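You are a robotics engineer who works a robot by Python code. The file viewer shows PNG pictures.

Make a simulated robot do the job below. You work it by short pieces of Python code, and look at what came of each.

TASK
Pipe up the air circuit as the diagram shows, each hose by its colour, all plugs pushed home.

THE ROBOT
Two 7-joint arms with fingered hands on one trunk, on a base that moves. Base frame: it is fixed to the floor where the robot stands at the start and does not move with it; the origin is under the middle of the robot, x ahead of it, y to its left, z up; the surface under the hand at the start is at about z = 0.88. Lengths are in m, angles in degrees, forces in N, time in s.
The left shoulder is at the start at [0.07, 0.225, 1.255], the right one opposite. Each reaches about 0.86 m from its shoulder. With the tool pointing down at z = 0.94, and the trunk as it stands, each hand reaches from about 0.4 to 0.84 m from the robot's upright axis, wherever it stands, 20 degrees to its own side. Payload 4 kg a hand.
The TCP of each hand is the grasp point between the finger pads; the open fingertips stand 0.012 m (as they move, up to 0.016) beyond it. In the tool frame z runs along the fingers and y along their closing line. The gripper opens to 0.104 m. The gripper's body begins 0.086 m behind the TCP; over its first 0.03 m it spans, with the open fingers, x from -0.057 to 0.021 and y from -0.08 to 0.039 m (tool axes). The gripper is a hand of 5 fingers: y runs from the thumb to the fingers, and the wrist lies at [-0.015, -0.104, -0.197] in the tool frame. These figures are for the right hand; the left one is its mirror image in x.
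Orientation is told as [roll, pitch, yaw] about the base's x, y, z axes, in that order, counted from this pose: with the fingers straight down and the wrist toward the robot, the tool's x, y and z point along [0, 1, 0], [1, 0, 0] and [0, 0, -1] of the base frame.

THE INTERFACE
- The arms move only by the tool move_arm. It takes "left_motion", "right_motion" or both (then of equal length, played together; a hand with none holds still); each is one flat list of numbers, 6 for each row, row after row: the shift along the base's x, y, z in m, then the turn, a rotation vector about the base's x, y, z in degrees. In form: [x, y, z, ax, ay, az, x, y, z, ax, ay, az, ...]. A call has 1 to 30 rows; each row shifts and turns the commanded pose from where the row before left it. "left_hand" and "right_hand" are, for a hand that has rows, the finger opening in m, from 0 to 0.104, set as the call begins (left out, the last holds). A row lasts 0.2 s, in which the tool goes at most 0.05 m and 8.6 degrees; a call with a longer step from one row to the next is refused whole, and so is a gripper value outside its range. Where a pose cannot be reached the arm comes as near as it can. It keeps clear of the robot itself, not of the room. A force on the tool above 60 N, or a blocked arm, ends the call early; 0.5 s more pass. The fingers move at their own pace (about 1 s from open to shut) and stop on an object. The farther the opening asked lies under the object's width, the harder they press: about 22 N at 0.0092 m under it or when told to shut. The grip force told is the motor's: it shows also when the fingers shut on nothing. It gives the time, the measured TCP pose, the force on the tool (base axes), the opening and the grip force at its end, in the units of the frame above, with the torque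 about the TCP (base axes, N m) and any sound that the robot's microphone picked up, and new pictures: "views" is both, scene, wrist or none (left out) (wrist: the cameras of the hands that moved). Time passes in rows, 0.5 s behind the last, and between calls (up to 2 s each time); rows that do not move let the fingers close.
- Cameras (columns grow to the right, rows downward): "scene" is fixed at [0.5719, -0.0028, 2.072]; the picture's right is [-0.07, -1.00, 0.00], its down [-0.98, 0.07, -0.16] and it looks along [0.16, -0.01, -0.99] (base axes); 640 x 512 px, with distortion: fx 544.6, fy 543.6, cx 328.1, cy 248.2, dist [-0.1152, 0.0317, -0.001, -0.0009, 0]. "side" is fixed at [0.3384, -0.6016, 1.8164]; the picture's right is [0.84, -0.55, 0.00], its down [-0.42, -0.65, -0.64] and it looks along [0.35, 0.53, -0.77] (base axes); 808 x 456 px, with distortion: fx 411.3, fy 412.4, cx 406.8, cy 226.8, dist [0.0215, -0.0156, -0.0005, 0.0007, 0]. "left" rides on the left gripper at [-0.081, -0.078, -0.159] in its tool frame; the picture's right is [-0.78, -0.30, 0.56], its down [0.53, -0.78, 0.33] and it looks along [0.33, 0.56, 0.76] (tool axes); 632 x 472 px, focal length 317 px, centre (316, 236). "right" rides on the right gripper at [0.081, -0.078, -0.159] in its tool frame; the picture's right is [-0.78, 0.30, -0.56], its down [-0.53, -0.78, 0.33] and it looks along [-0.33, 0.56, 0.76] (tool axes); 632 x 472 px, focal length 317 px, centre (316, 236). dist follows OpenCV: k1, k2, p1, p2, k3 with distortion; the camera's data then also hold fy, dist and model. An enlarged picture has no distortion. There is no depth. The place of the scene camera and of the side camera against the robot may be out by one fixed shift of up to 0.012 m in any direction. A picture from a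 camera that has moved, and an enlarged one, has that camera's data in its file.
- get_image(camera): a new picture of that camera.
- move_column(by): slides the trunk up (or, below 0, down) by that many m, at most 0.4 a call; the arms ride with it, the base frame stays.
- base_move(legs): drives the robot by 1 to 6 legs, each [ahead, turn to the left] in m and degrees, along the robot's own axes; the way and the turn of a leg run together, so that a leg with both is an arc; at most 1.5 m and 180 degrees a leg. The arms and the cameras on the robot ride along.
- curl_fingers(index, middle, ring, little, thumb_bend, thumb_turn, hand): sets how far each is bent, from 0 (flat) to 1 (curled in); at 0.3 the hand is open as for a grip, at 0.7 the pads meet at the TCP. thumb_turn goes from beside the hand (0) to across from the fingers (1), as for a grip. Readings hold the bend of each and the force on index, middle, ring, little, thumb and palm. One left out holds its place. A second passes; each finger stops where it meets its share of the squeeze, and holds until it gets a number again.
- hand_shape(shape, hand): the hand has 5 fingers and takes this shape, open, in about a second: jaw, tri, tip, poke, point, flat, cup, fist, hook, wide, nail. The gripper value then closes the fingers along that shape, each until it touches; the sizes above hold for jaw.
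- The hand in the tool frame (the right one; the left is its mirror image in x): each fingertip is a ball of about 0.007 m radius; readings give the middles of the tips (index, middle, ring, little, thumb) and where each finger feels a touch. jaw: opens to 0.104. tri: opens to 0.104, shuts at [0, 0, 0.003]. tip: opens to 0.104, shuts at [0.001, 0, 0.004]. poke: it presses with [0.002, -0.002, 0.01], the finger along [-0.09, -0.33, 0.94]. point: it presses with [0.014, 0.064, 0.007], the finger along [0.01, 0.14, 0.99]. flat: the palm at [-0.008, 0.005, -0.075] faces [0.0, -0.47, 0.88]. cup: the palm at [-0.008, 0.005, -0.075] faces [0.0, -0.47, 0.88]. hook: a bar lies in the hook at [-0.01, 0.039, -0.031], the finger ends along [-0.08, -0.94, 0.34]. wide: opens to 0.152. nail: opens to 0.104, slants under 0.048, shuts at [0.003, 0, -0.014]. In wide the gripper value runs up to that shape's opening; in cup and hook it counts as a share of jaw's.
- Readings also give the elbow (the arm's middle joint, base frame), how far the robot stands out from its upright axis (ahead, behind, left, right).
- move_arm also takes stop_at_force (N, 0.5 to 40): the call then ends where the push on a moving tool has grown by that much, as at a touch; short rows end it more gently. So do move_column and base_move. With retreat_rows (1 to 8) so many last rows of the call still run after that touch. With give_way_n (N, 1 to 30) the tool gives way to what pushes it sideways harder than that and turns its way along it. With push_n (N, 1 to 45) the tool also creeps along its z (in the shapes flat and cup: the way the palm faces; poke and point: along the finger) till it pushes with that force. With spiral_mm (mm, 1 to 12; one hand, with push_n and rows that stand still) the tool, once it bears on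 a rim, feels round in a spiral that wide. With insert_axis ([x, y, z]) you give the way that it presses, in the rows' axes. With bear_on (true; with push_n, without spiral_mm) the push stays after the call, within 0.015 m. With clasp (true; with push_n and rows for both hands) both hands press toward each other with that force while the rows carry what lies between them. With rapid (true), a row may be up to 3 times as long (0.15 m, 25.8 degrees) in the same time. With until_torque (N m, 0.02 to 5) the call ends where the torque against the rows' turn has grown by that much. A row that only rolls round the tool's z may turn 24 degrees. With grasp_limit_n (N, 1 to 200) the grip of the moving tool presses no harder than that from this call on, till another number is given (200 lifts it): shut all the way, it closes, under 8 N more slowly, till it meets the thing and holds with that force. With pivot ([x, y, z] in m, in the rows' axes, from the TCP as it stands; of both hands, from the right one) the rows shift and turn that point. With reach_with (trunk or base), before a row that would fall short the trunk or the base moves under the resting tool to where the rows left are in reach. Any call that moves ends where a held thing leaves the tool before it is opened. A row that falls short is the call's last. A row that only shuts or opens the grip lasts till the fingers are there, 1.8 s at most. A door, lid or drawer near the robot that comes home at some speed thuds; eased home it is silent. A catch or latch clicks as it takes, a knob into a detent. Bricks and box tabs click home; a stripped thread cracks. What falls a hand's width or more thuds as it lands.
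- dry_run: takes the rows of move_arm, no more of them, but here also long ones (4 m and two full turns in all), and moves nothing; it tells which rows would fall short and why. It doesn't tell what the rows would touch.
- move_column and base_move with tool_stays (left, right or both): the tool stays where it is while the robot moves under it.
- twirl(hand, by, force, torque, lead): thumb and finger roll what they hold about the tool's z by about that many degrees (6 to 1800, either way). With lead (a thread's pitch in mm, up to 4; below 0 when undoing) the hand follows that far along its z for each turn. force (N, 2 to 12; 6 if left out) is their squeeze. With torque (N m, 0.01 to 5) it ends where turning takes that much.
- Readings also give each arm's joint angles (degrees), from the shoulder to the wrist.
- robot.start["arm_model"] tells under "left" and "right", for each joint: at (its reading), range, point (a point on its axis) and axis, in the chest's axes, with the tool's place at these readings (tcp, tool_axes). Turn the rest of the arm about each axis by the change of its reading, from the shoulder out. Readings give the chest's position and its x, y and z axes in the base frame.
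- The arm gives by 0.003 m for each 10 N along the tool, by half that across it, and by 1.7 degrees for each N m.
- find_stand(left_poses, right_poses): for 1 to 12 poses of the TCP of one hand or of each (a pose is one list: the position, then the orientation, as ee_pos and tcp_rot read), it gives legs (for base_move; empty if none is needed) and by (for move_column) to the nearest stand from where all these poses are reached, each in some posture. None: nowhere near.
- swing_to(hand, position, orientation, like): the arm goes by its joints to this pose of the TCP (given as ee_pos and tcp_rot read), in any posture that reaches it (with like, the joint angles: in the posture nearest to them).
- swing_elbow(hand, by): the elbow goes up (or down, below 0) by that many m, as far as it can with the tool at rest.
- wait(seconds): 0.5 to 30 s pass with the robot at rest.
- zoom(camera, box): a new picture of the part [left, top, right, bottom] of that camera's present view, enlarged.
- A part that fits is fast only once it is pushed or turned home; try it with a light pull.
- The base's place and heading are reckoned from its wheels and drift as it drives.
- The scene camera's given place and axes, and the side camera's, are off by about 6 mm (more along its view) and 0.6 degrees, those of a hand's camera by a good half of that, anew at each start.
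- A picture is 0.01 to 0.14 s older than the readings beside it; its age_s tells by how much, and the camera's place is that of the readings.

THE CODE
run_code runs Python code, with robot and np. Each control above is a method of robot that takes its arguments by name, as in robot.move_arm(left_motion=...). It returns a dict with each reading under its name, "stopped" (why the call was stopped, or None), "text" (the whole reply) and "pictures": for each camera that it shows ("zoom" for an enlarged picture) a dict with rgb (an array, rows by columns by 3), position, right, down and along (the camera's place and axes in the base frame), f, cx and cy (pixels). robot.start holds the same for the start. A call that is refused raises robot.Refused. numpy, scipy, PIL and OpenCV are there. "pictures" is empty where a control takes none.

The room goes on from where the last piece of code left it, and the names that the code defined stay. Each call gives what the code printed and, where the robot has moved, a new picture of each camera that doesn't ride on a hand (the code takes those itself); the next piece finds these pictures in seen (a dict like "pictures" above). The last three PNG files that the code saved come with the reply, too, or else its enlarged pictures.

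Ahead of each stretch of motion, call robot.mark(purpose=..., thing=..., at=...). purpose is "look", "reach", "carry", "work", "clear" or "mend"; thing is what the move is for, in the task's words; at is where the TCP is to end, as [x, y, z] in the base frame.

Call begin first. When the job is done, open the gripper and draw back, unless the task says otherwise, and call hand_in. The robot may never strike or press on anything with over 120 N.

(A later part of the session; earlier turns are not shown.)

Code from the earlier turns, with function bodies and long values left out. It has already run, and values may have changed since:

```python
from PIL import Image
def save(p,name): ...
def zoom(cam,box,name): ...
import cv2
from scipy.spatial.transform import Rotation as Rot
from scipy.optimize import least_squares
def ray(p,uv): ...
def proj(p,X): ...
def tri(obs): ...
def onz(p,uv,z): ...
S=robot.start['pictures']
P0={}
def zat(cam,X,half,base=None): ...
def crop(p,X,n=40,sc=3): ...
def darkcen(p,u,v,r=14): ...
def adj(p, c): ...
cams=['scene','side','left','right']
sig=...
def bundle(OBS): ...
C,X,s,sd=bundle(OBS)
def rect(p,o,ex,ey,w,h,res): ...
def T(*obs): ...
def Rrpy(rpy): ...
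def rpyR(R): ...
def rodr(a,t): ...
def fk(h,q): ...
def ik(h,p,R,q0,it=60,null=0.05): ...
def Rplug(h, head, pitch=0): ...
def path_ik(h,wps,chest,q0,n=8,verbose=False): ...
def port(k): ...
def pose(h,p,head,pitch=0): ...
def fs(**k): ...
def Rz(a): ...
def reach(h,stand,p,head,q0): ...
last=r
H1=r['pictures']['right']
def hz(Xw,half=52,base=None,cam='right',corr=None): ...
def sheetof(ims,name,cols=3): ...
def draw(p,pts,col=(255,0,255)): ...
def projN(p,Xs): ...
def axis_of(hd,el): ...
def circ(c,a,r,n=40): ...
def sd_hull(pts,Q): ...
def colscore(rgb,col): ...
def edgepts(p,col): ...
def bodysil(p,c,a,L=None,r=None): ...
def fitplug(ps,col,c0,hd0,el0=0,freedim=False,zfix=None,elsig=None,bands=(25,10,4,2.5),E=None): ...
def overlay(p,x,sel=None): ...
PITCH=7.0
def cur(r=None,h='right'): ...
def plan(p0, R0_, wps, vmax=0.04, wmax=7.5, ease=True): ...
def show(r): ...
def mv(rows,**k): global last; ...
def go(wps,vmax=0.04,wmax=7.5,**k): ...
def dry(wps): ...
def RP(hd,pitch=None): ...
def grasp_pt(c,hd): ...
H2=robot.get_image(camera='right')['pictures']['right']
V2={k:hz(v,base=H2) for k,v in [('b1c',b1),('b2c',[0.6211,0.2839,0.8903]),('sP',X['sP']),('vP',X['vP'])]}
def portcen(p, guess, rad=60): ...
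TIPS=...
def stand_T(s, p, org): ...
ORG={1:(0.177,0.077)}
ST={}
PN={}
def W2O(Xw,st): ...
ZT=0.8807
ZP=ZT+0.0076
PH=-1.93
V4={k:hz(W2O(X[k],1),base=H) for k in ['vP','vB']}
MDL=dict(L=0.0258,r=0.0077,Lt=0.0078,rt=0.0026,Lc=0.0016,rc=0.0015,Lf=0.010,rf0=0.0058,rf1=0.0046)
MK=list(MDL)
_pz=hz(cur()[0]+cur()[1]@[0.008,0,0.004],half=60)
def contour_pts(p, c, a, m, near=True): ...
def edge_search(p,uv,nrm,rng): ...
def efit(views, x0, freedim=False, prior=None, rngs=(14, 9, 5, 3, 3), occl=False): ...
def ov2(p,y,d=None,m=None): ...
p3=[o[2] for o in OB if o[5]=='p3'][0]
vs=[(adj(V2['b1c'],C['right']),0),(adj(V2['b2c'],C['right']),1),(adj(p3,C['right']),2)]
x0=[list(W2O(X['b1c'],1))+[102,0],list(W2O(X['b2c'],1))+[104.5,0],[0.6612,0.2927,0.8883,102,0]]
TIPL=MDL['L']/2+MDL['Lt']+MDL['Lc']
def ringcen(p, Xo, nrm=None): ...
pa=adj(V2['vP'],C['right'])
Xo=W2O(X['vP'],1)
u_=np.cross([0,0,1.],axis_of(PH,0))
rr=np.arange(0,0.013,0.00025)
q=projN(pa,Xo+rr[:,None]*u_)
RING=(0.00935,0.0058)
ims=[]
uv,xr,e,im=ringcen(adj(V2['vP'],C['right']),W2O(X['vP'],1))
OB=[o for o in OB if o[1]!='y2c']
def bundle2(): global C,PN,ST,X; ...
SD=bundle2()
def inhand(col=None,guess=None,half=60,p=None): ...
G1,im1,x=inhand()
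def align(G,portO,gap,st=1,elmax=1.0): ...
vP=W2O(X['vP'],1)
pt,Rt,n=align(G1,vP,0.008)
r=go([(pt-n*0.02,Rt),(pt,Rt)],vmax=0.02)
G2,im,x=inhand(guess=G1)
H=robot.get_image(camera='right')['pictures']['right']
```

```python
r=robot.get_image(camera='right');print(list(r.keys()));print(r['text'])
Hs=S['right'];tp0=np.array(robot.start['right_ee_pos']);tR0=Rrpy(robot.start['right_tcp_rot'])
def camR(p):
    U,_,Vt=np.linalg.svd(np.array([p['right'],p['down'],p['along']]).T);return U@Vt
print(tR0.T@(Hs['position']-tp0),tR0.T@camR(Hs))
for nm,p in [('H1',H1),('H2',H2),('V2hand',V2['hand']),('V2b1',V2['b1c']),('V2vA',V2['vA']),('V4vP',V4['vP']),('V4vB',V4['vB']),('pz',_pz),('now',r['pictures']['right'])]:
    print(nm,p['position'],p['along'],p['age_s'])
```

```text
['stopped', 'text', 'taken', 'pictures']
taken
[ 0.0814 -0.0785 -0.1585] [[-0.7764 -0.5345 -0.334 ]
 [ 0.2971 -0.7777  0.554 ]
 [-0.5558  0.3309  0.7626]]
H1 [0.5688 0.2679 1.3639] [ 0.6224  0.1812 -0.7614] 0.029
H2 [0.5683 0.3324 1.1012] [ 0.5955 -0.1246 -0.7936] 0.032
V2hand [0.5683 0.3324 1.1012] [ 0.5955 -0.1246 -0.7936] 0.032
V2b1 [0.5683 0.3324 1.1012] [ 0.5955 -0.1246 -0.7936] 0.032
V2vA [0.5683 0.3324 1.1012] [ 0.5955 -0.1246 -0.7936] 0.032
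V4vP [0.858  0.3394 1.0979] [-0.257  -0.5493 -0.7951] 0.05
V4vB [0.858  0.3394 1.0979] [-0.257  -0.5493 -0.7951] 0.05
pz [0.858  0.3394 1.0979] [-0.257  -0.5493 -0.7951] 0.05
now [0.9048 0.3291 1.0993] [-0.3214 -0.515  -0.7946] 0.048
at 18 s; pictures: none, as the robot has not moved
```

```python
Hl=S['left'];lp0=np.array(robot.start['left_ee_pos']);lR0=Rrpy(robot.start['left_tcp_rot'])
print(lR0.T@(Hl['position']-lp0),lR0.T@camR(Hl))
Mx=np.diag([-1,1,1.])
Rl=Mx@(lR0.T@camR(Hl))@Mx;Rr=tR0.T@camR(Hs)
TCR=Rot.from_matrix([Rl,Rr]).mean().as_matrix();TCP_=(tR0.T@(Hs['position']-tp0)+Mx@(lR0.T@(Hl['position']-lp0)))/2
print(TCP_,TCR)
def toolof(p):
    R=camR(p)@TCR.T;return np.asarray(p['position'])-R@TCP_,R
def hpr(R):
    x=R[:,0];return np.degrees([np.arctan2(x[1],x[0]),np.arcsin(x[2]),np.arcsin(R[2,1])]).round(2)
for nm,p in [('H1',H1),('H2',H2),('p3',p3),('V4',V4['vP'])]: print(nm,toolof(p)[0],hpr(toolof(p)[1]))
def cur(r=None,h='right'):
    global HC
    if r is not None: return np.array(r[h+'_ee_pos']),Rrpy(r[h+'_tcp_rot'])
    HC=robot.get_image(camera='right')['pictures']['right'];return toolof(HC)
tp,tR=toolof(V2['hand'])
ft=np.array([[0.0094,0.021,0.0039],[-0.0089,0.0208,0.0037]])
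TIPS=[(V2['hand'],tp+tR@ft[0],np.array([931-632,566-472.])),(V2['hand'],tp+tR@ft[1],np.array([1029-632,621-472.]))]
SD=bundle2()
for p,Xw,uv in TIPS: print('tip',proj(p,Xw),proj(adj(p,C['right']),Xw),uv)
for n_ in ['vP','vB','sP','b1c']: print(n_,W2O(X[n_],1),(SD[n_]*1000).round(1))
tp,tR=cur();print(tp,hpr(tR))
c0=onz(adj(HC,C['right']),(1110-808,360),ZP);t0=onz(adj(HC,C['right']),(1089-808,380),ZP);hd=np.degrees(np.arctan2(*(t0-c0)[1::-1]));print(c0,hd)
p=hz(c0,base=HC);pa=adj(p,C['right'])
x,e,dat=efit([(pa,0)],[list(c0)+[hd,0]],prior=lambda z:np.array([(z[2]-ZP)/1e-4,z[4]*3]),rngs=(25,14,9,5,3,3));print(x,e)
im2=draw(p3,[proj(adj(p3,C['right']),toolof(p3)[0]+toolof(p3)[1]@np.array(f_)) for f_ in [[0.0094,0.021,0.0039],[-0.0089,0.0208,0.0037],[-0.0002,-0.0218,0.0021]]])
sheetof([ov2(pa,x,dat[0]),im2],'a.png')
xb=x
```

```text
[-0.0824 -0.0775 -0.1613] [[-0.7769  0.5347  0.3324]
 [-0.2975 -0.777   0.5548]
 [ 0.5549  0.3321  0.7627]]
[ 0.0819 -0.078  -0.1599] [[-0.7767 -0.5346 -0.3332]
 [ 0.2973 -0.7774  0.5544]
 [-0.5554  0.3315  0.7627]]
H1 [0.6822 0.2696 1.2042] [137.29  -0.1    0.07]
H2 [0.6582 0.2868 0.9333] [101.77   6.61   0.24]
p3 [0.6621 0.2869 0.8936] [101.83   7.28   0.08]
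V4 [0.7935 0.2628 0.9295] [-1.99  7.02  0.26]
rms 0.43 max 2.0 right [ 1.32  0.47 -1.55] [ 0.36  -0.088  0.357] sd [0.57 0.63 0.98] [0.125 0.102 0.145]
stand 1 [ 0.0628 -1.9999] -0.104
  pose p3 [ 0.08 -0.05  0.01] [ 0.005  0.008 -0.001]
  pose p4 [-0.02  0.28  0.3 ] [-0.041  0.002 -0.015]
  pose right0 [ 0.07 -0.04 -0.09] [0.026 0.    0.016]
outliers []
tip [301.9105  87.1679] [295.9463  92.3531] [299.  94.]
tip [400.2817 151.4056] [394.3038 155.7191] [397. 149.]
vP [0.8991 0.2585 0.9255] [2.  1.8 0.9]
vB [0.8975 0.2104 0.9256] [1.9 1.7 0.9]
sP [0.905  0.4356 0.9255] [2.5 2.  0.9]
b1c [0.6599 0.2926 0.8878] [1.9 1.5 0.8]
[0.8303 0.2605 0.9316] [-7.22  5.79 -0.23]
[0.8085 0.2891 0.8883] 52.91193334769142
[ 0.8078  0.2886  0.8882 49.6876  0.2882] 0.4659311469731362
at 18 s; pictures: a.png
```

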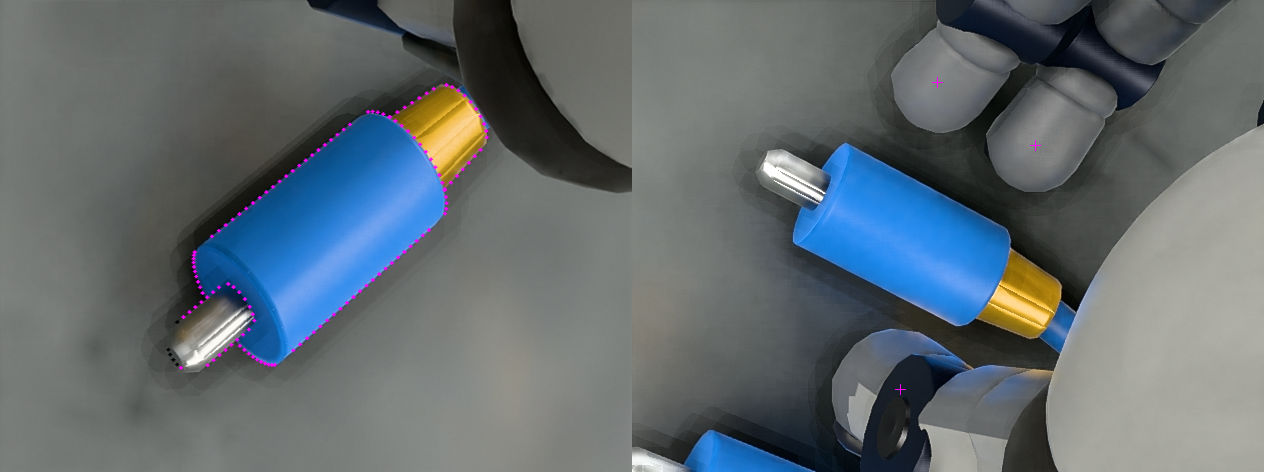

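```python
pa=adj(_pz,C['right']);tp,tR=toolof(_pz)
def onx(uv,xx):
    o,d=ray(pa,uv);o=tR.T@(o-tp);d=tR.T@d;return (o+d*(xx-o[0])/d[0])*1000
print('index DIP',onx((379,28),0.0168),'thumb IP',onx((374,378),0.0115))
def RP(hd,pitch=None,roll=None):
    R=Rplug('right',hd,PITCH if pitch is None else pitch)
    return Rot.from_rotvec(R[:,0]*np.radians(ROLL if roll is None else roll)*(-1)).as_matrix()@R
PITCH=2.5;ROLL=2.5;BACK=0.0065
print(hpr(RP(50)))
save(_pz,'a.png')
```

```text
index DIP [16.8    20.2331 -4.6234] thumb IP [ 11.5    -24.5566 -22.5919]
[50.   2.5  2.5]
at 18 s; pictures: a.png
```

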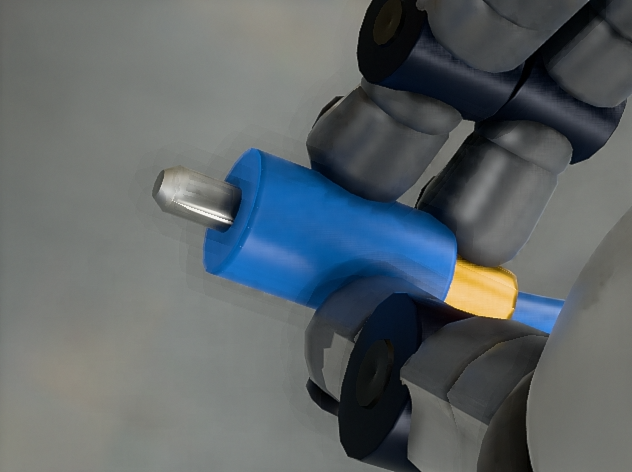

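```python
PITCH=8.0;ROLL=0.0;BACK=0.002
cb,hb=xb[:3],xb[3]
g=cb-(BACK+0.003)*axis_of(hb,0)
robot.mark(purpose='mend',thing='blue hose plug',at=[float(v) for v in g])
r=robot.hand_shape(shape='nail',hand='right');last=r;show(r);print(r['right_fingertips'])
r=go([(g+[0,0,0.025],RP(hb))],right_hand=0.026)
print(r['right_fingertips'],r['right_bend'])
tp,tR=cur();print(tp,hpr(tR))
pn=hz(tp+tR@[0,0,-0.005],half=75,base=HC)
sheetof([HC['rgb'],draw(pn,[proj(adj(pn,C['right']),tp+tR@np.array(f_)) for f_ in r['right_fingertips']]),zat('side',tp,64)['rgb']],'a.png')
```

```text
t 18.7 stopped None pos [0.8322 0.2598 0.9318] head -7.1 pitch 5.9 roll -0.3 F [-0.6, 0.4, -1.4] T [-0.01, 0.0, 0.02] gap 0.0908 grip 0.1 ff [0.0, 0.0, 0.0, 0.1, 0.0, 0.0]
   q [83.2, 29.8, -104.8, 53.9, -96.0, 107.0, -9.4] elbow [0.6958, 0.0969, 1.2221] chest [0.1769, 0.0796, 1.2622]
[[0.0016, 0.0571, 0.0028], [-0.0094, -0.0054, -0.0439], [-0.0249, -0.007, -0.0562], [-0.0358, -0.0078, -0.0616], [0.0015, -0.0524, 0.0034]]
t 21.6 stopped None pos [0.8071 0.2842 0.9128] head 49.9 pitch 8.3 roll 0.0 F [0.2, -0.4, -0.3] T [0.0, 0.01, 0.03] gap 0.0266 grip 0.1 ff [0.1, 0.0, 0.0, 0.0, 0.0, 0.0]
   q [87.7, 39.5, -114.6, 88.6, -120.8, 88.7, -32.8] elbow [0.7135, 0.0404, 1.2418] chest [0.1767, 0.0792, 1.2622]
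   >> right joints allow a turn about the tool's z of: [230.0, -110.0]
[[0.0018, 0.0195, -0.0137], [-0.0089, -0.0042, -0.0462], [-0.0249, -0.007, -0.0562], [-0.0375, -0.0084, -0.0624], [0.0029, -0.0212, -0.0157]] [0.71, 0.93, 0.96, 0.96, 0.5, 1.0]
[0.8061 0.2843 0.913 ] [49.87  8.26  0.04]
at 22 s; pictures: scene, side
```

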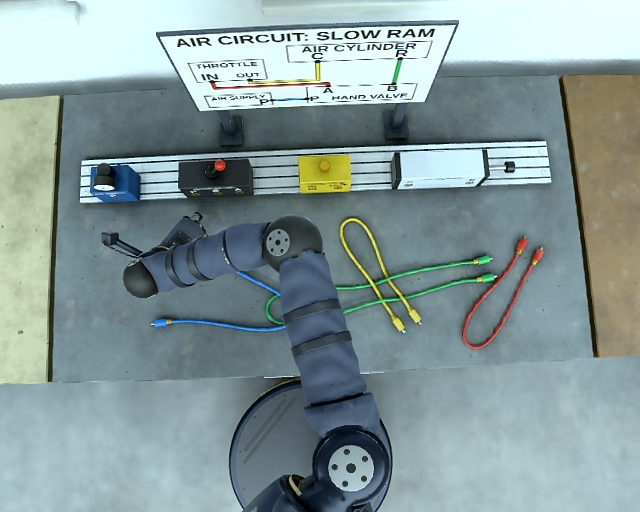

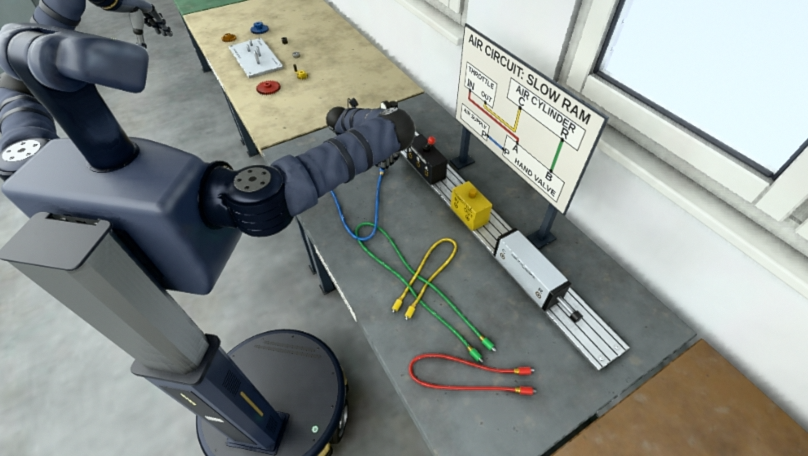

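View /workdir/runs/start0/a.png

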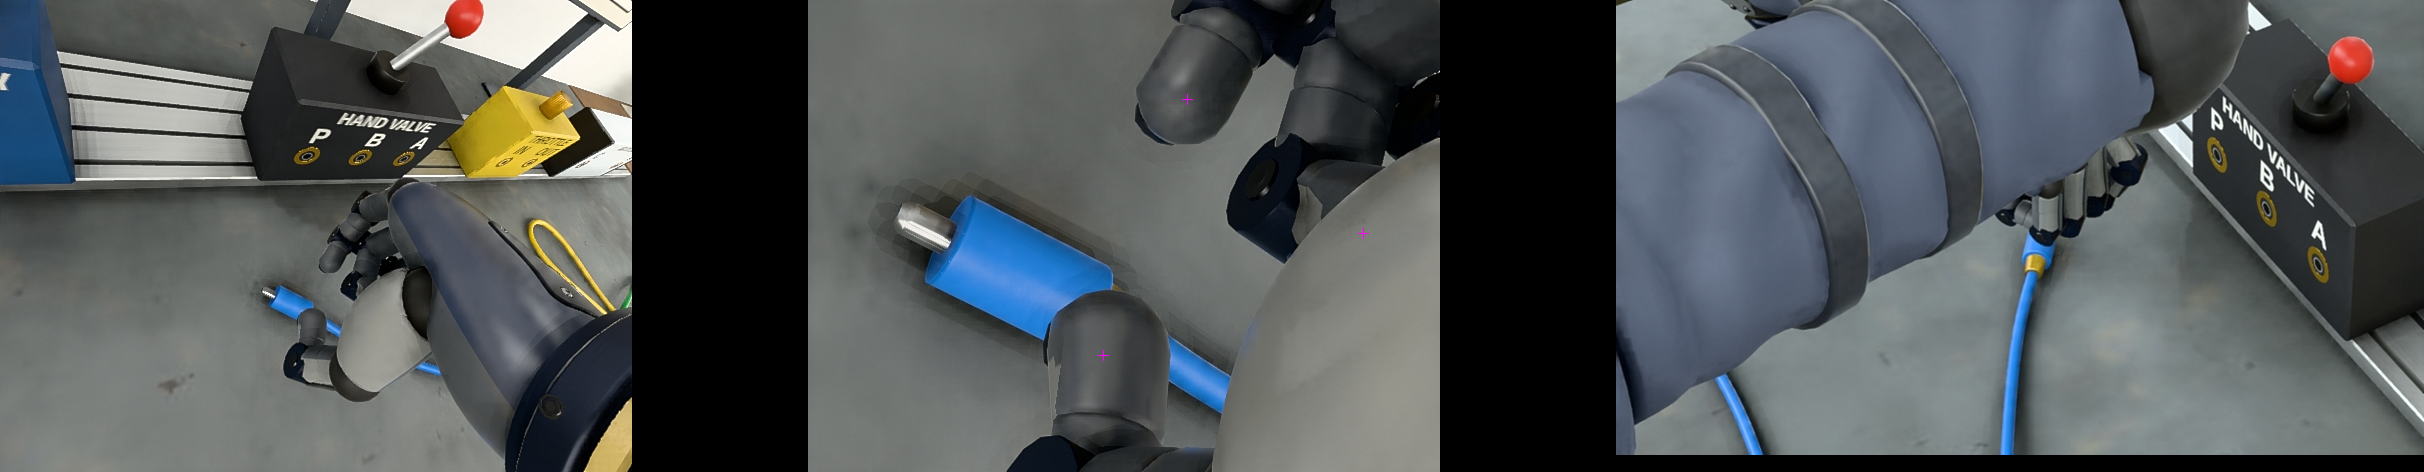

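```python
PINCH=np.array([0.0024,-0.0008,-0.0147])
def addports(keys,pid,st,base=None,show_=True):
    ims=[]
    for k in keys:
        p=hz(W2O(X[k],st),base=base if base is not None else HC)
        uv,xr,e,im=ringcen(adj(p,C['right']),W2O(X[k],st));print(k,uv.round(1),(xr*[1000,1000,1]).round(2),round(e,2));ims.append(im)
        if e<1.2: OB.append(('right',k,p,uv,1.0,pid,st))
    return ims
def tableplug(c0,hd,base=None,el=0,elw=3,zw=1e-4,rngs=(25,14,9,5,3,3)):
    p=hz(c0,base=base if base is not None else HC);pa=adj(p,C['right']);best=None
    for d in [(0,0),(2,0),(-2,0),(0,2),(0,-2)]:
        x,e,dat=efit([(pa,0)],[list(np.array(c0)+[d[0]*1e-3,d[1]*1e-3,0])+[hd,el]],prior=lambda z:np.array([(z[2]-ZP)/zw,z[4]*elw]),rngs=rngs)
        sc=e/np.sqrt(max(1,dat[0][2].sum()))
        if best is None or sc<best[0]: best=(sc,x,e,dat)
        if e<0.6 and dat[0][2].sum()>100: break
    _,x,e,dat=best;print('plug',x,'rms %.2f'%e,dat[0][2].sum());return x,ov2(pa,x,dat[0])
ims=addports(['vP','vB','vA'],'p5',1)
SD=bundle2()
x,im=tableplug(cb,hb);ims.append(im);xb=x
sheetof(ims,'b.png',2)
```

```text
vP [310.3 228.1] [1.13 1.4  1.01] 0.3
vB [311.4 228.7] [1.43 1.32 1.01] 0.28
vA [314.4 230.5] [1.44 1.26 1.01] 0.27
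rms 0.44 max 1.9 right [ 1.39  0.66 -1.49] [ 0.394 -0.096  0.32 ] sd [0.56 0.63 0.95] [0.121 0.097 0.14 ]
stand 1 [-0.421  -1.9398] -0.112
  pose p4 [-0.19  0.2   0.17] [-0.034 -0.016 -0.014]
  pose p5 [0.16 0.4  0.15] [-0.036  0.011 -0.006]
  pose right0 [ 0.07 -0.05 -0.1 ] [0.029 0.001 0.025]
outliers []
plug [ 0.8081  0.2871  0.8882 49.6992  0.0593] rms 0.38 101
at 22 s; pictures: b.png
```

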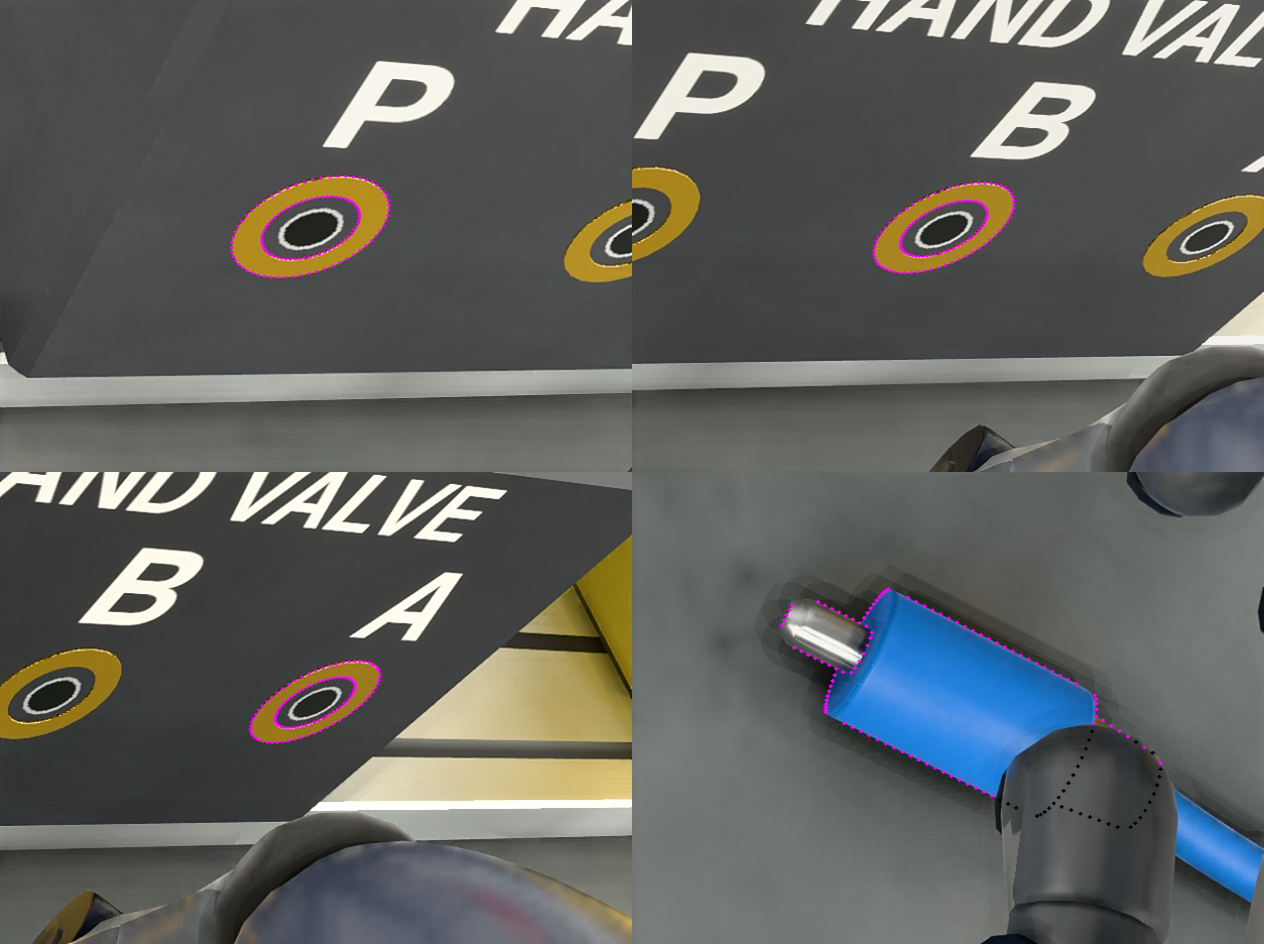

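```python
def pinch_target(c,hd,zc):
    R=RP(hd);return np.array([c[0],c[1],zc])-BACK*axis_of(hd,0)-R@PINCH,R
pt,Rt=pinch_target(xb[:3],xb[3],ZT+0.0076+0.003)
print(pt)
r=go([(pt,Rt)],vmax=0.012)
r=mv([[0]*6]*4,push_n=3);print(r['right_fingertips'],r.get('right_touch'))
r=mv([[0]*6]*4,push_n=3,right_hand=0.0,grasp_limit_n=10);print(r['right_fingertips'],r.get('right_touch'))
tp,tR=cur();print(tp,hpr(tR))
pn=hz(tp+tR@[0.008,0,-0.014],half=60,base=HC)
Image.fromarray(draw(pn,[proj(adj(pn,C['right']),tp+tR@np.array(f_)) for f_ in r['right_fingertips']])).save('b.png')
```

```text
[0.8073 0.2848 0.8764]
t 22.9 stopped None pos [0.807  0.2862 0.8767] head 49.7 pitch 7.9 roll 0.1 F [0.2, 0.6, -0.1] T [0.02, 0.01, -0.01] gap 0.0263 grip 0.1 ff [0.1, 0.0, 0.1, 0.0, 0.0, 0.1]
   q [84.7, 37.7, -115.2, 85.4, -121.9, 86.6, -32.1] elbow [0.7111, 0.051, 1.2174] chest [0.1761, 0.0789, 1.252]
   >> right joints allow a turn about the tool's z of: [230.0, -120.0]
t 24.1 stopped None pos [0.8076 0.2865 0.8727] head 49.7 pitch 7.9 roll 0.1 F [0.3, -0.4, 2.7] T [0.05, 0.05, 0.03] gap 0.0264 grip 0.0 ff [0.6, 0.0, 0.0, 0.1, 2.1, 0.0]
   q [84.3, 37.5, -115.2, 84.9, -122.0, 86.3, -32.1] elbow [0.7121, 0.0502, 1.2194] chest [0.1757, 0.0788, 1.252]
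   >> right joints allow a turn about the tool's z of: [230.0, -120.0]
[[0.0018, 0.0195, -0.0137], [-0.0089, -0.0042, -0.0462], [-0.0249, -0.007, -0.0562], [-0.0375, -0.0084, -0.0624], [0.0012, -0.0212, -0.0148]] [[0.0014, 0.02, -0.0075], None, None, None, [-0.0031, -0.0232, -0.0075]]
t 25.5 stopped None pos [0.8076 0.2865 0.872 ] head 49.7 pitch 7.9 roll 0.1 F [0.7, 0.0, 1.2] T [0.0, 0.02, 0.01] gap 0.0112 grip 10.2 ff [8.2, 0.0, 0.0, 0.0, 7.5, 0.0]
   q [84.2, 37.4, -115.2, 84.9, -122.1, 86.3, -32.0] elbow [0.7097, 0.0492, 1.2152] chest [0.1761, 0.0789, 1.2519]
   >> right joints allow a turn about the tool's z of: [230.0, -120.0]
[[0.0034, 0.0103, -0.0139], [-0.0091, -0.0041, -0.0495], [-0.0253, -0.007, -0.0582], [-0.0359, -0.008, -0.0638], [0.003, -0.0141, -0.0155]] [[0.0031, 0.0072, -0.0144], None, None, None, [0.0015, -0.0083, -0.0153]]
[0.805  0.286  0.8719] [49.76  7.86  0.21]
at 26 s; pictures: scene, side, b.png
```

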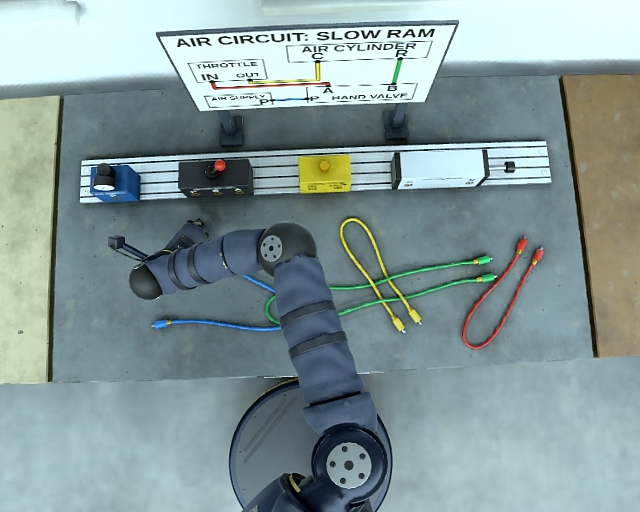

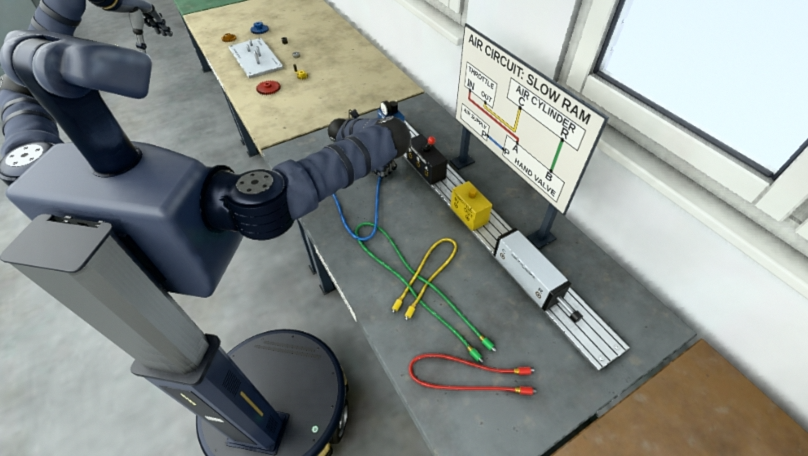

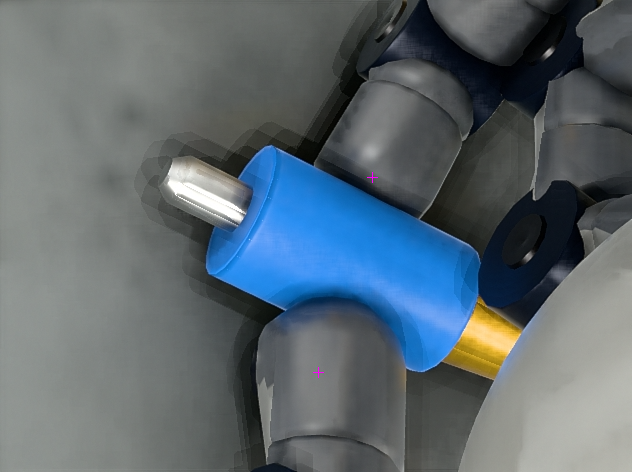

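```python
THUMB=(np.array([(248,335),(270,300),(335,286),(390,305),(416,348),(416,400),(470,400),(505,325),(474,305),(474,255),(520,180),(640,150),(640,480),(248,480)],float)-[pn['cx'],pn['cy']])/pn['f']
def inhand(guess=None,half=60,p=None,starts=None):
    tp,tR=cur() if p is None else toolof(p)
    if p is None: p=hz(tp+tR@[0.008,0,-0.014],half=half,base=HC)
    pa=adj(p,C['right']);ft=np.array(last['right_fingertips']);ym=(ft[0,1]+ft[4,1])/2+0.0005
    best=None
    c0,a0=guess if guess is not None else (np.array([0.005,ym,-0.015]),np.array([np.cos(np.radians(PITCH)),0,np.sin(np.radians(PITCH))]))
    for dx,dyaw,dp in starts or [(0,0,0),(0.002,0,0),(-0.002,0,0),(0,6,0),(0,-6,0),(0,0,10),(0,0,-10),(0,0,20),(0,0,-20)]:
        a=tR@Rot.from_euler('zy',[dyaw,dp],degrees=True).apply(a0)
        x0=list(tp+tR@(c0+[dx,0,0]))+[np.degrees(np.arctan2(a[1],a[0])),np.degrees(np.arcsin(a[2]))]
        def pr(z):
            c=tR.T@(z[:3]-tp);a=tR.T@axis_of(z[3],z[4]);yy=c[1]+a[1]/a[0]*(0.003-c[0])
            return np.array([(yy-ym)/0.0003])
        x,e,dat=efit([(pa,0)],x0,prior=pr,occl=True,rngs=(20,12,7,4,3,3))
        sc=e/max(dat[0][2].sum(),1)
        if best is None or sc<best[0]: best=(sc,x,e,dat)
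    _,x,e,dat=best
    c=tR.T@(x[:3]-tp);a=tR.T@axis_of(x[3],x[4])
    print('in hand c',(c*1000).round(2),'ym %.1f'%(ym*1000),'axis yaw %.1f pitch %.1f'%(np.degrees(np.arctan2(a[1],a[0])),np.degrees(np.arcsin(a[2]))),'world hd %.1f el %.1f'%(x[3],x[4]),'rms %.2f'%e,dat[0][2].sum(),'tip',x[:3]+TIPL*axis_of(x[3],x[4]))
    return (c,a),ov2(pa,x,dat[0]),x
G0,im0,x=inhand(p=pn);print('centre z',x[2])
vP=W2O(X['vP'],1)
pt,Rt,n=align(G0,vP,0.075)
robot.mark(purpose='carry',thing='blue hose plug to hand valve P',at=[float(v) for v in pt+n*0.075])
p,R=cur()
r=go([(p+[0,0,0.014],RP(hb-2)),(pt,Rt)],vmax=0.012,wmax=7,grasp_limit_n=14)
print(r['right_fingertips'],r.get('right_touch'))
G1,im1,x=inhand(G0)
ims=addports(['vP'],'p6',1)
sheetof([im0,im1,HC['rgb']]+ims,'b.png',2)
```

```text
in hand c [  4.22  -1.18 -15.11] ym -1.4 axis yaw -1.9 pitch 7.5 world hd 51.6 el 0.3 rms 0.38 92 tip [0.8188 0.3054 0.8877]
centre z 0.8875329947377834
t 28.5 stopped None pos [0.801  0.2615 0.9093] head -3.7 pitch 8.0 roll -0.4 F [0.8, 0.1, -0.2] T [0.0, -0.03, 0.05] gap 0.0085 grip 6.2 ff [6.8, 0.0, 0.0, 0.0, 6.7, 0.1]
   q [83.4, 31.7, -106.5, 65.1, -96.6, 105.6, -2.2] elbow [0.7039, 0.0794, 1.2117] chest [0.1768, 0.0797, 1.2491]
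   >> right joints allow a turn about the tool's z of: [180.0, -160.0]
[[0.0031, 0.0109, -0.0131], [-0.0083, -0.0024, -0.0578], [-0.0244, -0.0043, -0.0656], [-0.037, -0.0052, -0.0712], [0.0028, -0.0133, -0.0148]] [[0.0027, 0.0075, -0.0139], None, None, None, [0.0021, -0.0085, -0.0155]]
in hand c [  3.58  -0.54 -13.32] ym -0.7 axis yaw -4.6 pitch 7.0 world hd 0.9 el 1.0 rms 0.49 88 tip [0.8239 0.2618 0.9238]
vP [306.4 234.5] [1.36 1.97 1.01] 0.76
at 29 s; pictures: scene, side, b.png
```

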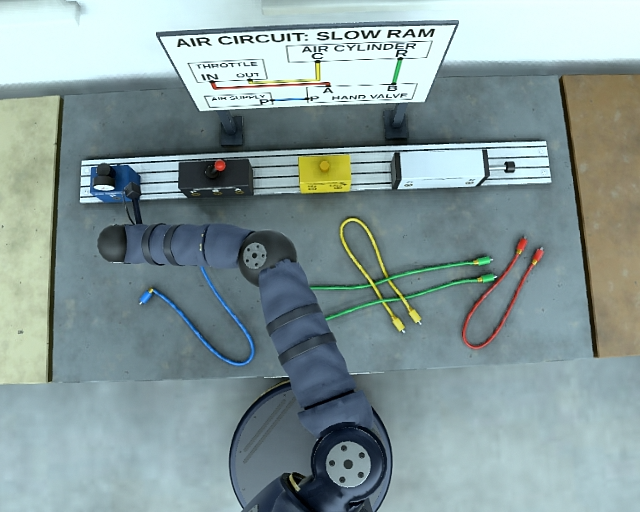

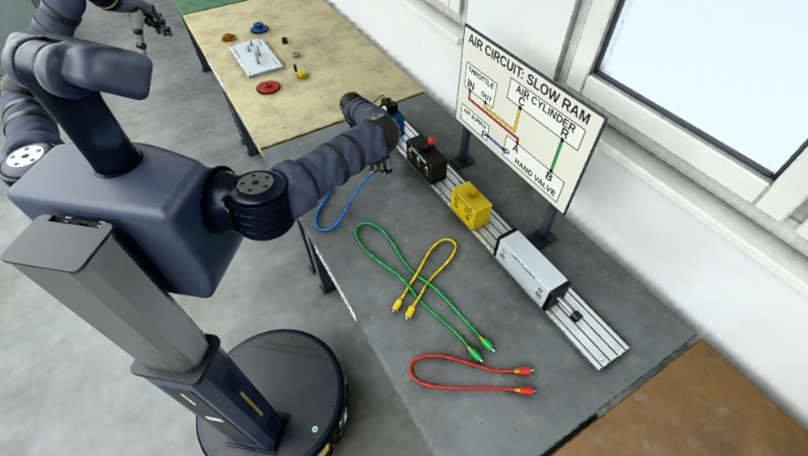

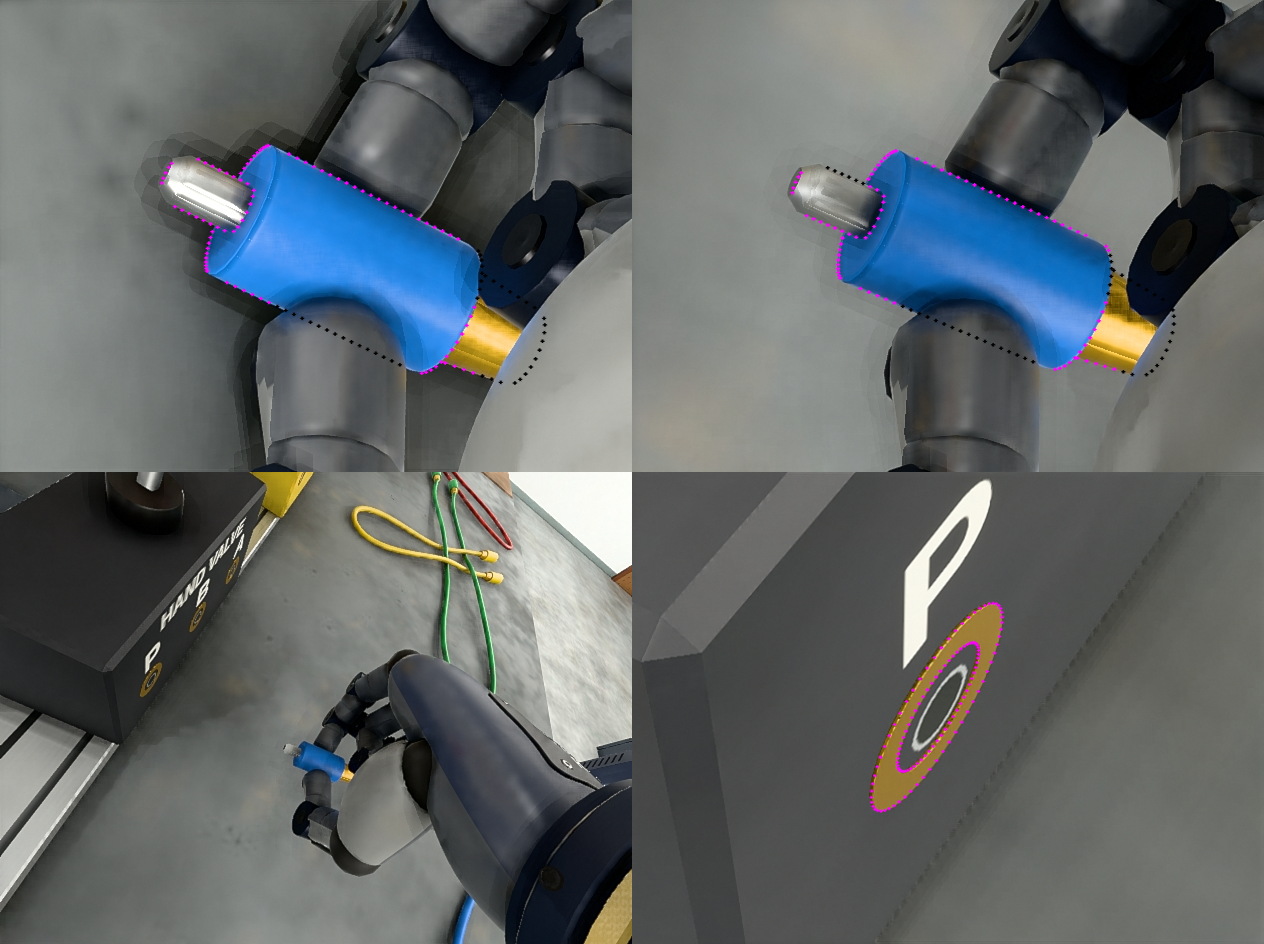

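```python
SD=bundle2()
vP=W2O(X['vP'],1);print(vP)
def resid(x,portO,n):
    d=(x[:3]+TIPL*axis_of(x[3],x[4])-portO)@np.array([n,np.cross([0,0,1],n),[0,0,1]]).T*1000
    print('tip from port: along %.1f left %.1f up %.1f'%tuple(d),'| heading err %.1f el %.1f'%(x[3]-np.degrees(np.arctan2(n[1],n[0])),x[4]));return d
G1,im1,x=inhand(G1,starts=[(0,0,0)])
pt,Rt,n=align(G1,vP,0.007)
r=go([(pt-n*0.02,Rt),(pt,Rt)],vmax=0.02,right_hand=0.0,grasp_limit_n=18)
print(r['right_fingertips'],r.get('right_touch'))
G2,im,x=inhand(G1);resid(x,vP,n);print(cur()[0]-pt)
sheetof([im,HC['rgb'],zat('side',X['vP'],64)['rgb'],zat('scene',X['vP'],54)['rgb']],'b.png',2)
```

```text
rms 0.44 max 2.0 right [ 1.42  0.57 -1.27] [ 0.392 -0.097  0.319] sd [0.55 0.61 0.94] [0.12  0.096 0.139]
stand 1 [-0.4339 -1.9895] -0.111
  pose p5 [0.06 0.34 0.13] [-0.032  0.002 -0.008]
  pose p6 [ 0.23 -0.04  0.1 ] [0.003 0.021 0.003]
  pose right0 [ 0.07 -0.05 -0.11] [0.03  0.001 0.025]
outliers []
[0.8995 0.2587 0.9255]
in hand c [  3.47  -0.35 -13.43] ym -0.7 axis yaw -4.5 pitch 7.0 world hd 0.8 el 1.0 rms 0.54 90 tip [0.8238 0.2616 0.9236]
t 30.7 stopped None pos [0.8703 0.2592 0.9123] head -6.7 pitch 8.1 roll -0.2 F [1.0, 0.0, -1.0] T [0.02, 0.01, 0.02] gap 0.0091 grip 8.3 ff [8.1, 0.1, 0.1, 0.1, 8.2, 0.0]
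   q [82.2, 25.7, -107.2, 41.6, -98.2, 103.6, -17.2] elbow [0.6884, 0.1145, 1.2016] chest [0.1768, 0.0796, 1.2492]
   >> right joints allow a turn about the tool's z of: [20.0, -160.0]
[[0.0026, 0.0103, -0.0138], [-0.0083, -0.0024, -0.0578], [-0.0244, -0.0043, -0.0656], [-0.037, -0.0052, -0.0712], [0.0028, -0.0133, -0.0148]] [[0.0026, 0.0059, -0.0139], None, None, None, [0.0027, -0.0075, -0.0147]]
in hand c [  3.52  -0.55 -13.44] ym -1.0 axis yaw -3.9 pitch 6.1 world hd -2.8 el 1.9 rms 0.57 76 tip [0.8918 0.2589 0.9262]
tip from port: along -7.7 left -0.0 up 0.7 | heading err -1.0 el 1.9
[-0.0006  0.0004  0.0005]
at 34 s; pictures: scene, side, b.png
```

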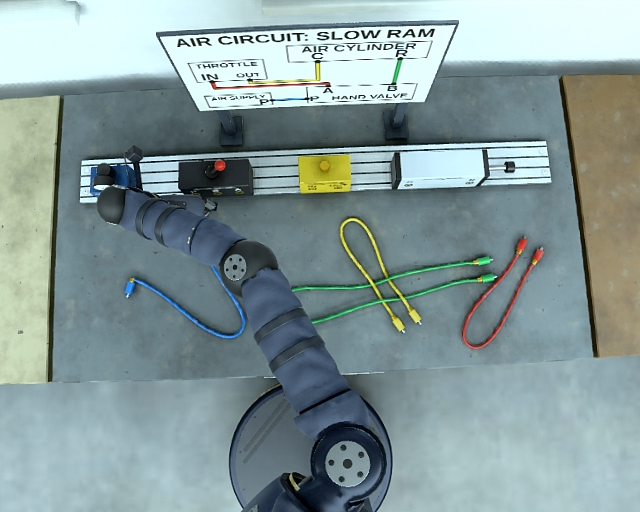

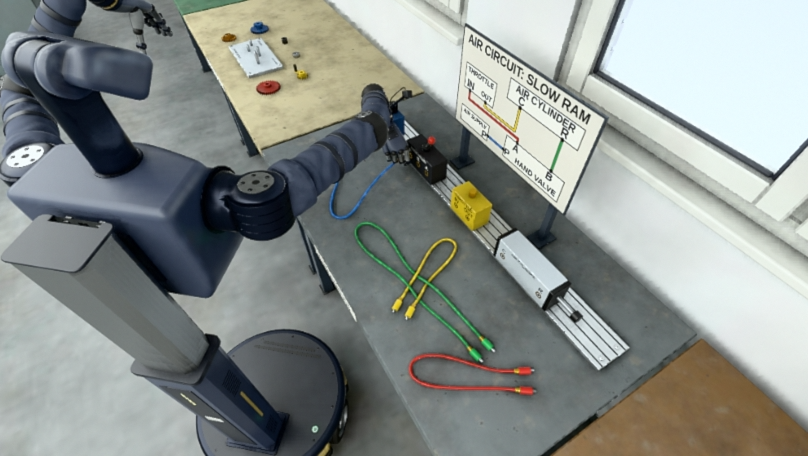

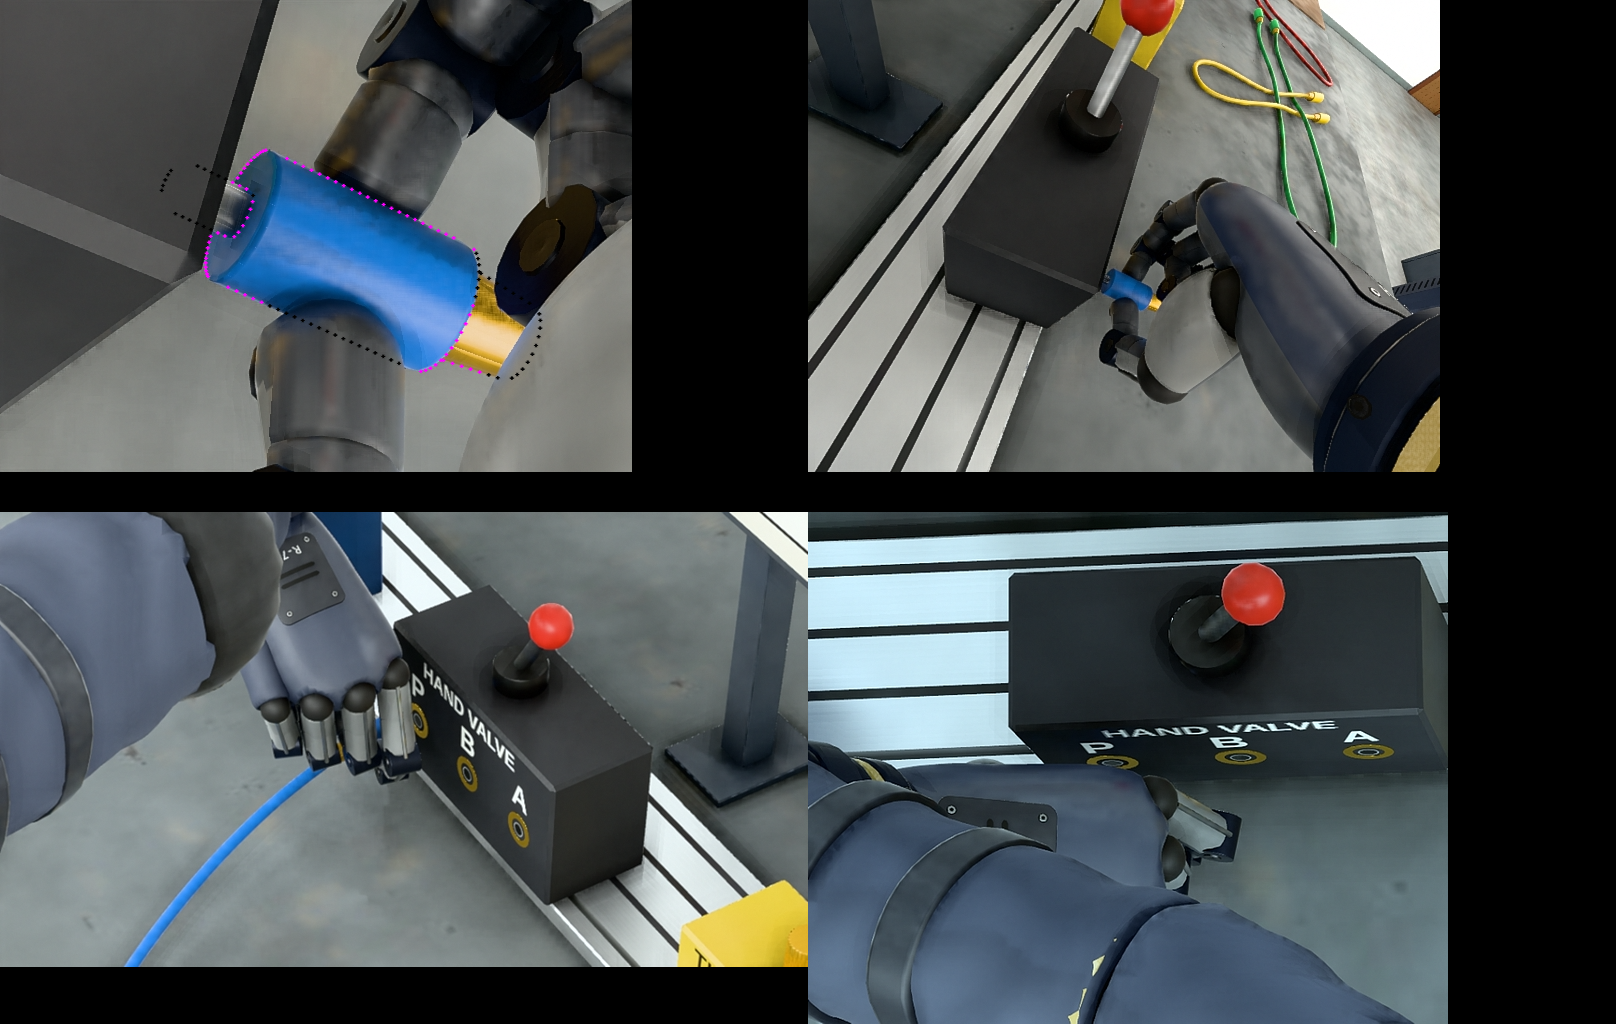

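```python
robot.mark(purpose='work',thing='blue hose plug into hand valve P',at=[float(v) for v in cur()[0]+n*0.0165])
p0,_=cur()
rows=[list(n*0.003+[0,0,-0.0002])+[0,0,0]]*2+[list(n*0.0012)+[0,0,0]]*11
r=mv(rows,stop_at_force=7)
print(r['right_fingertips'],r.get('right_touch'))
print('advance',(cur()[0]-p0)@n)
G3,im,x=inhand(G2,starts=[(0,0,0),(-0.002,0,0),(-0.004,0,0)]);resid(x,vP,n)
sheetof([im,HC['rgb'],zat('side',X['vP'],64)['rgb'],zat('scene',X['vP'],54)['rgb']],'b.png',2)
```

```text
t 36.0 stopped stopped in row 8 (right hand): the force on the tool changed by as much as was asked; the commanded pose now lies on the row's line, as far along as the tool got pos [0.8813 0.2559 0.9095] head -6.9 pitch 8.2 roll -0.2 F [-3.9, -4.1, -2.5] T [0.08, 0.03, -0.11] gap 0.008 grip 17.8 ff [17.8, 0.0, 0.0, 0.1, 13.9, 0.0]
   q [81.5, 24.2, -107.4, 37.1, -98.5, 102.8, -19.9] elbow [0.6812, 0.1197, 1.1961] chest [0.1768, 0.0774, 1.2505]
   >> right joints allow a turn about the tool's z of: [10.0, -160.0]
   >> stopped in row 8 (right hand): the force on the tool changed by as much as was asked; the commanded pose now lies on the row's line, as far along as the tool got
[[0.0127, 0.0104, -0.0139], [-0.0083, -0.0024, -0.0578], [-0.0244, -0.0043, -0.0656], [-0.037, -0.0052, -0.0712], [0.0012, -0.0116, -0.0161]] [[0.0104, 0.0062, -0.013], None, None, None, [0.0023, -0.0071, -0.0159]]
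advance 0.010008644735848062
in hand c [  4.54  -0.21 -15.49] ym -0.1 axis yaw -17.3 pitch 2.6 world hd 10.4 el 5.3 rms 0.54 35 tip [0.9021 0.2603 0.9271]
tip from port: along 2.5 left 1.6 up 1.6 | heading err 12.2 el 5.3
at 36 s; pictures: scene, side, b.png
```

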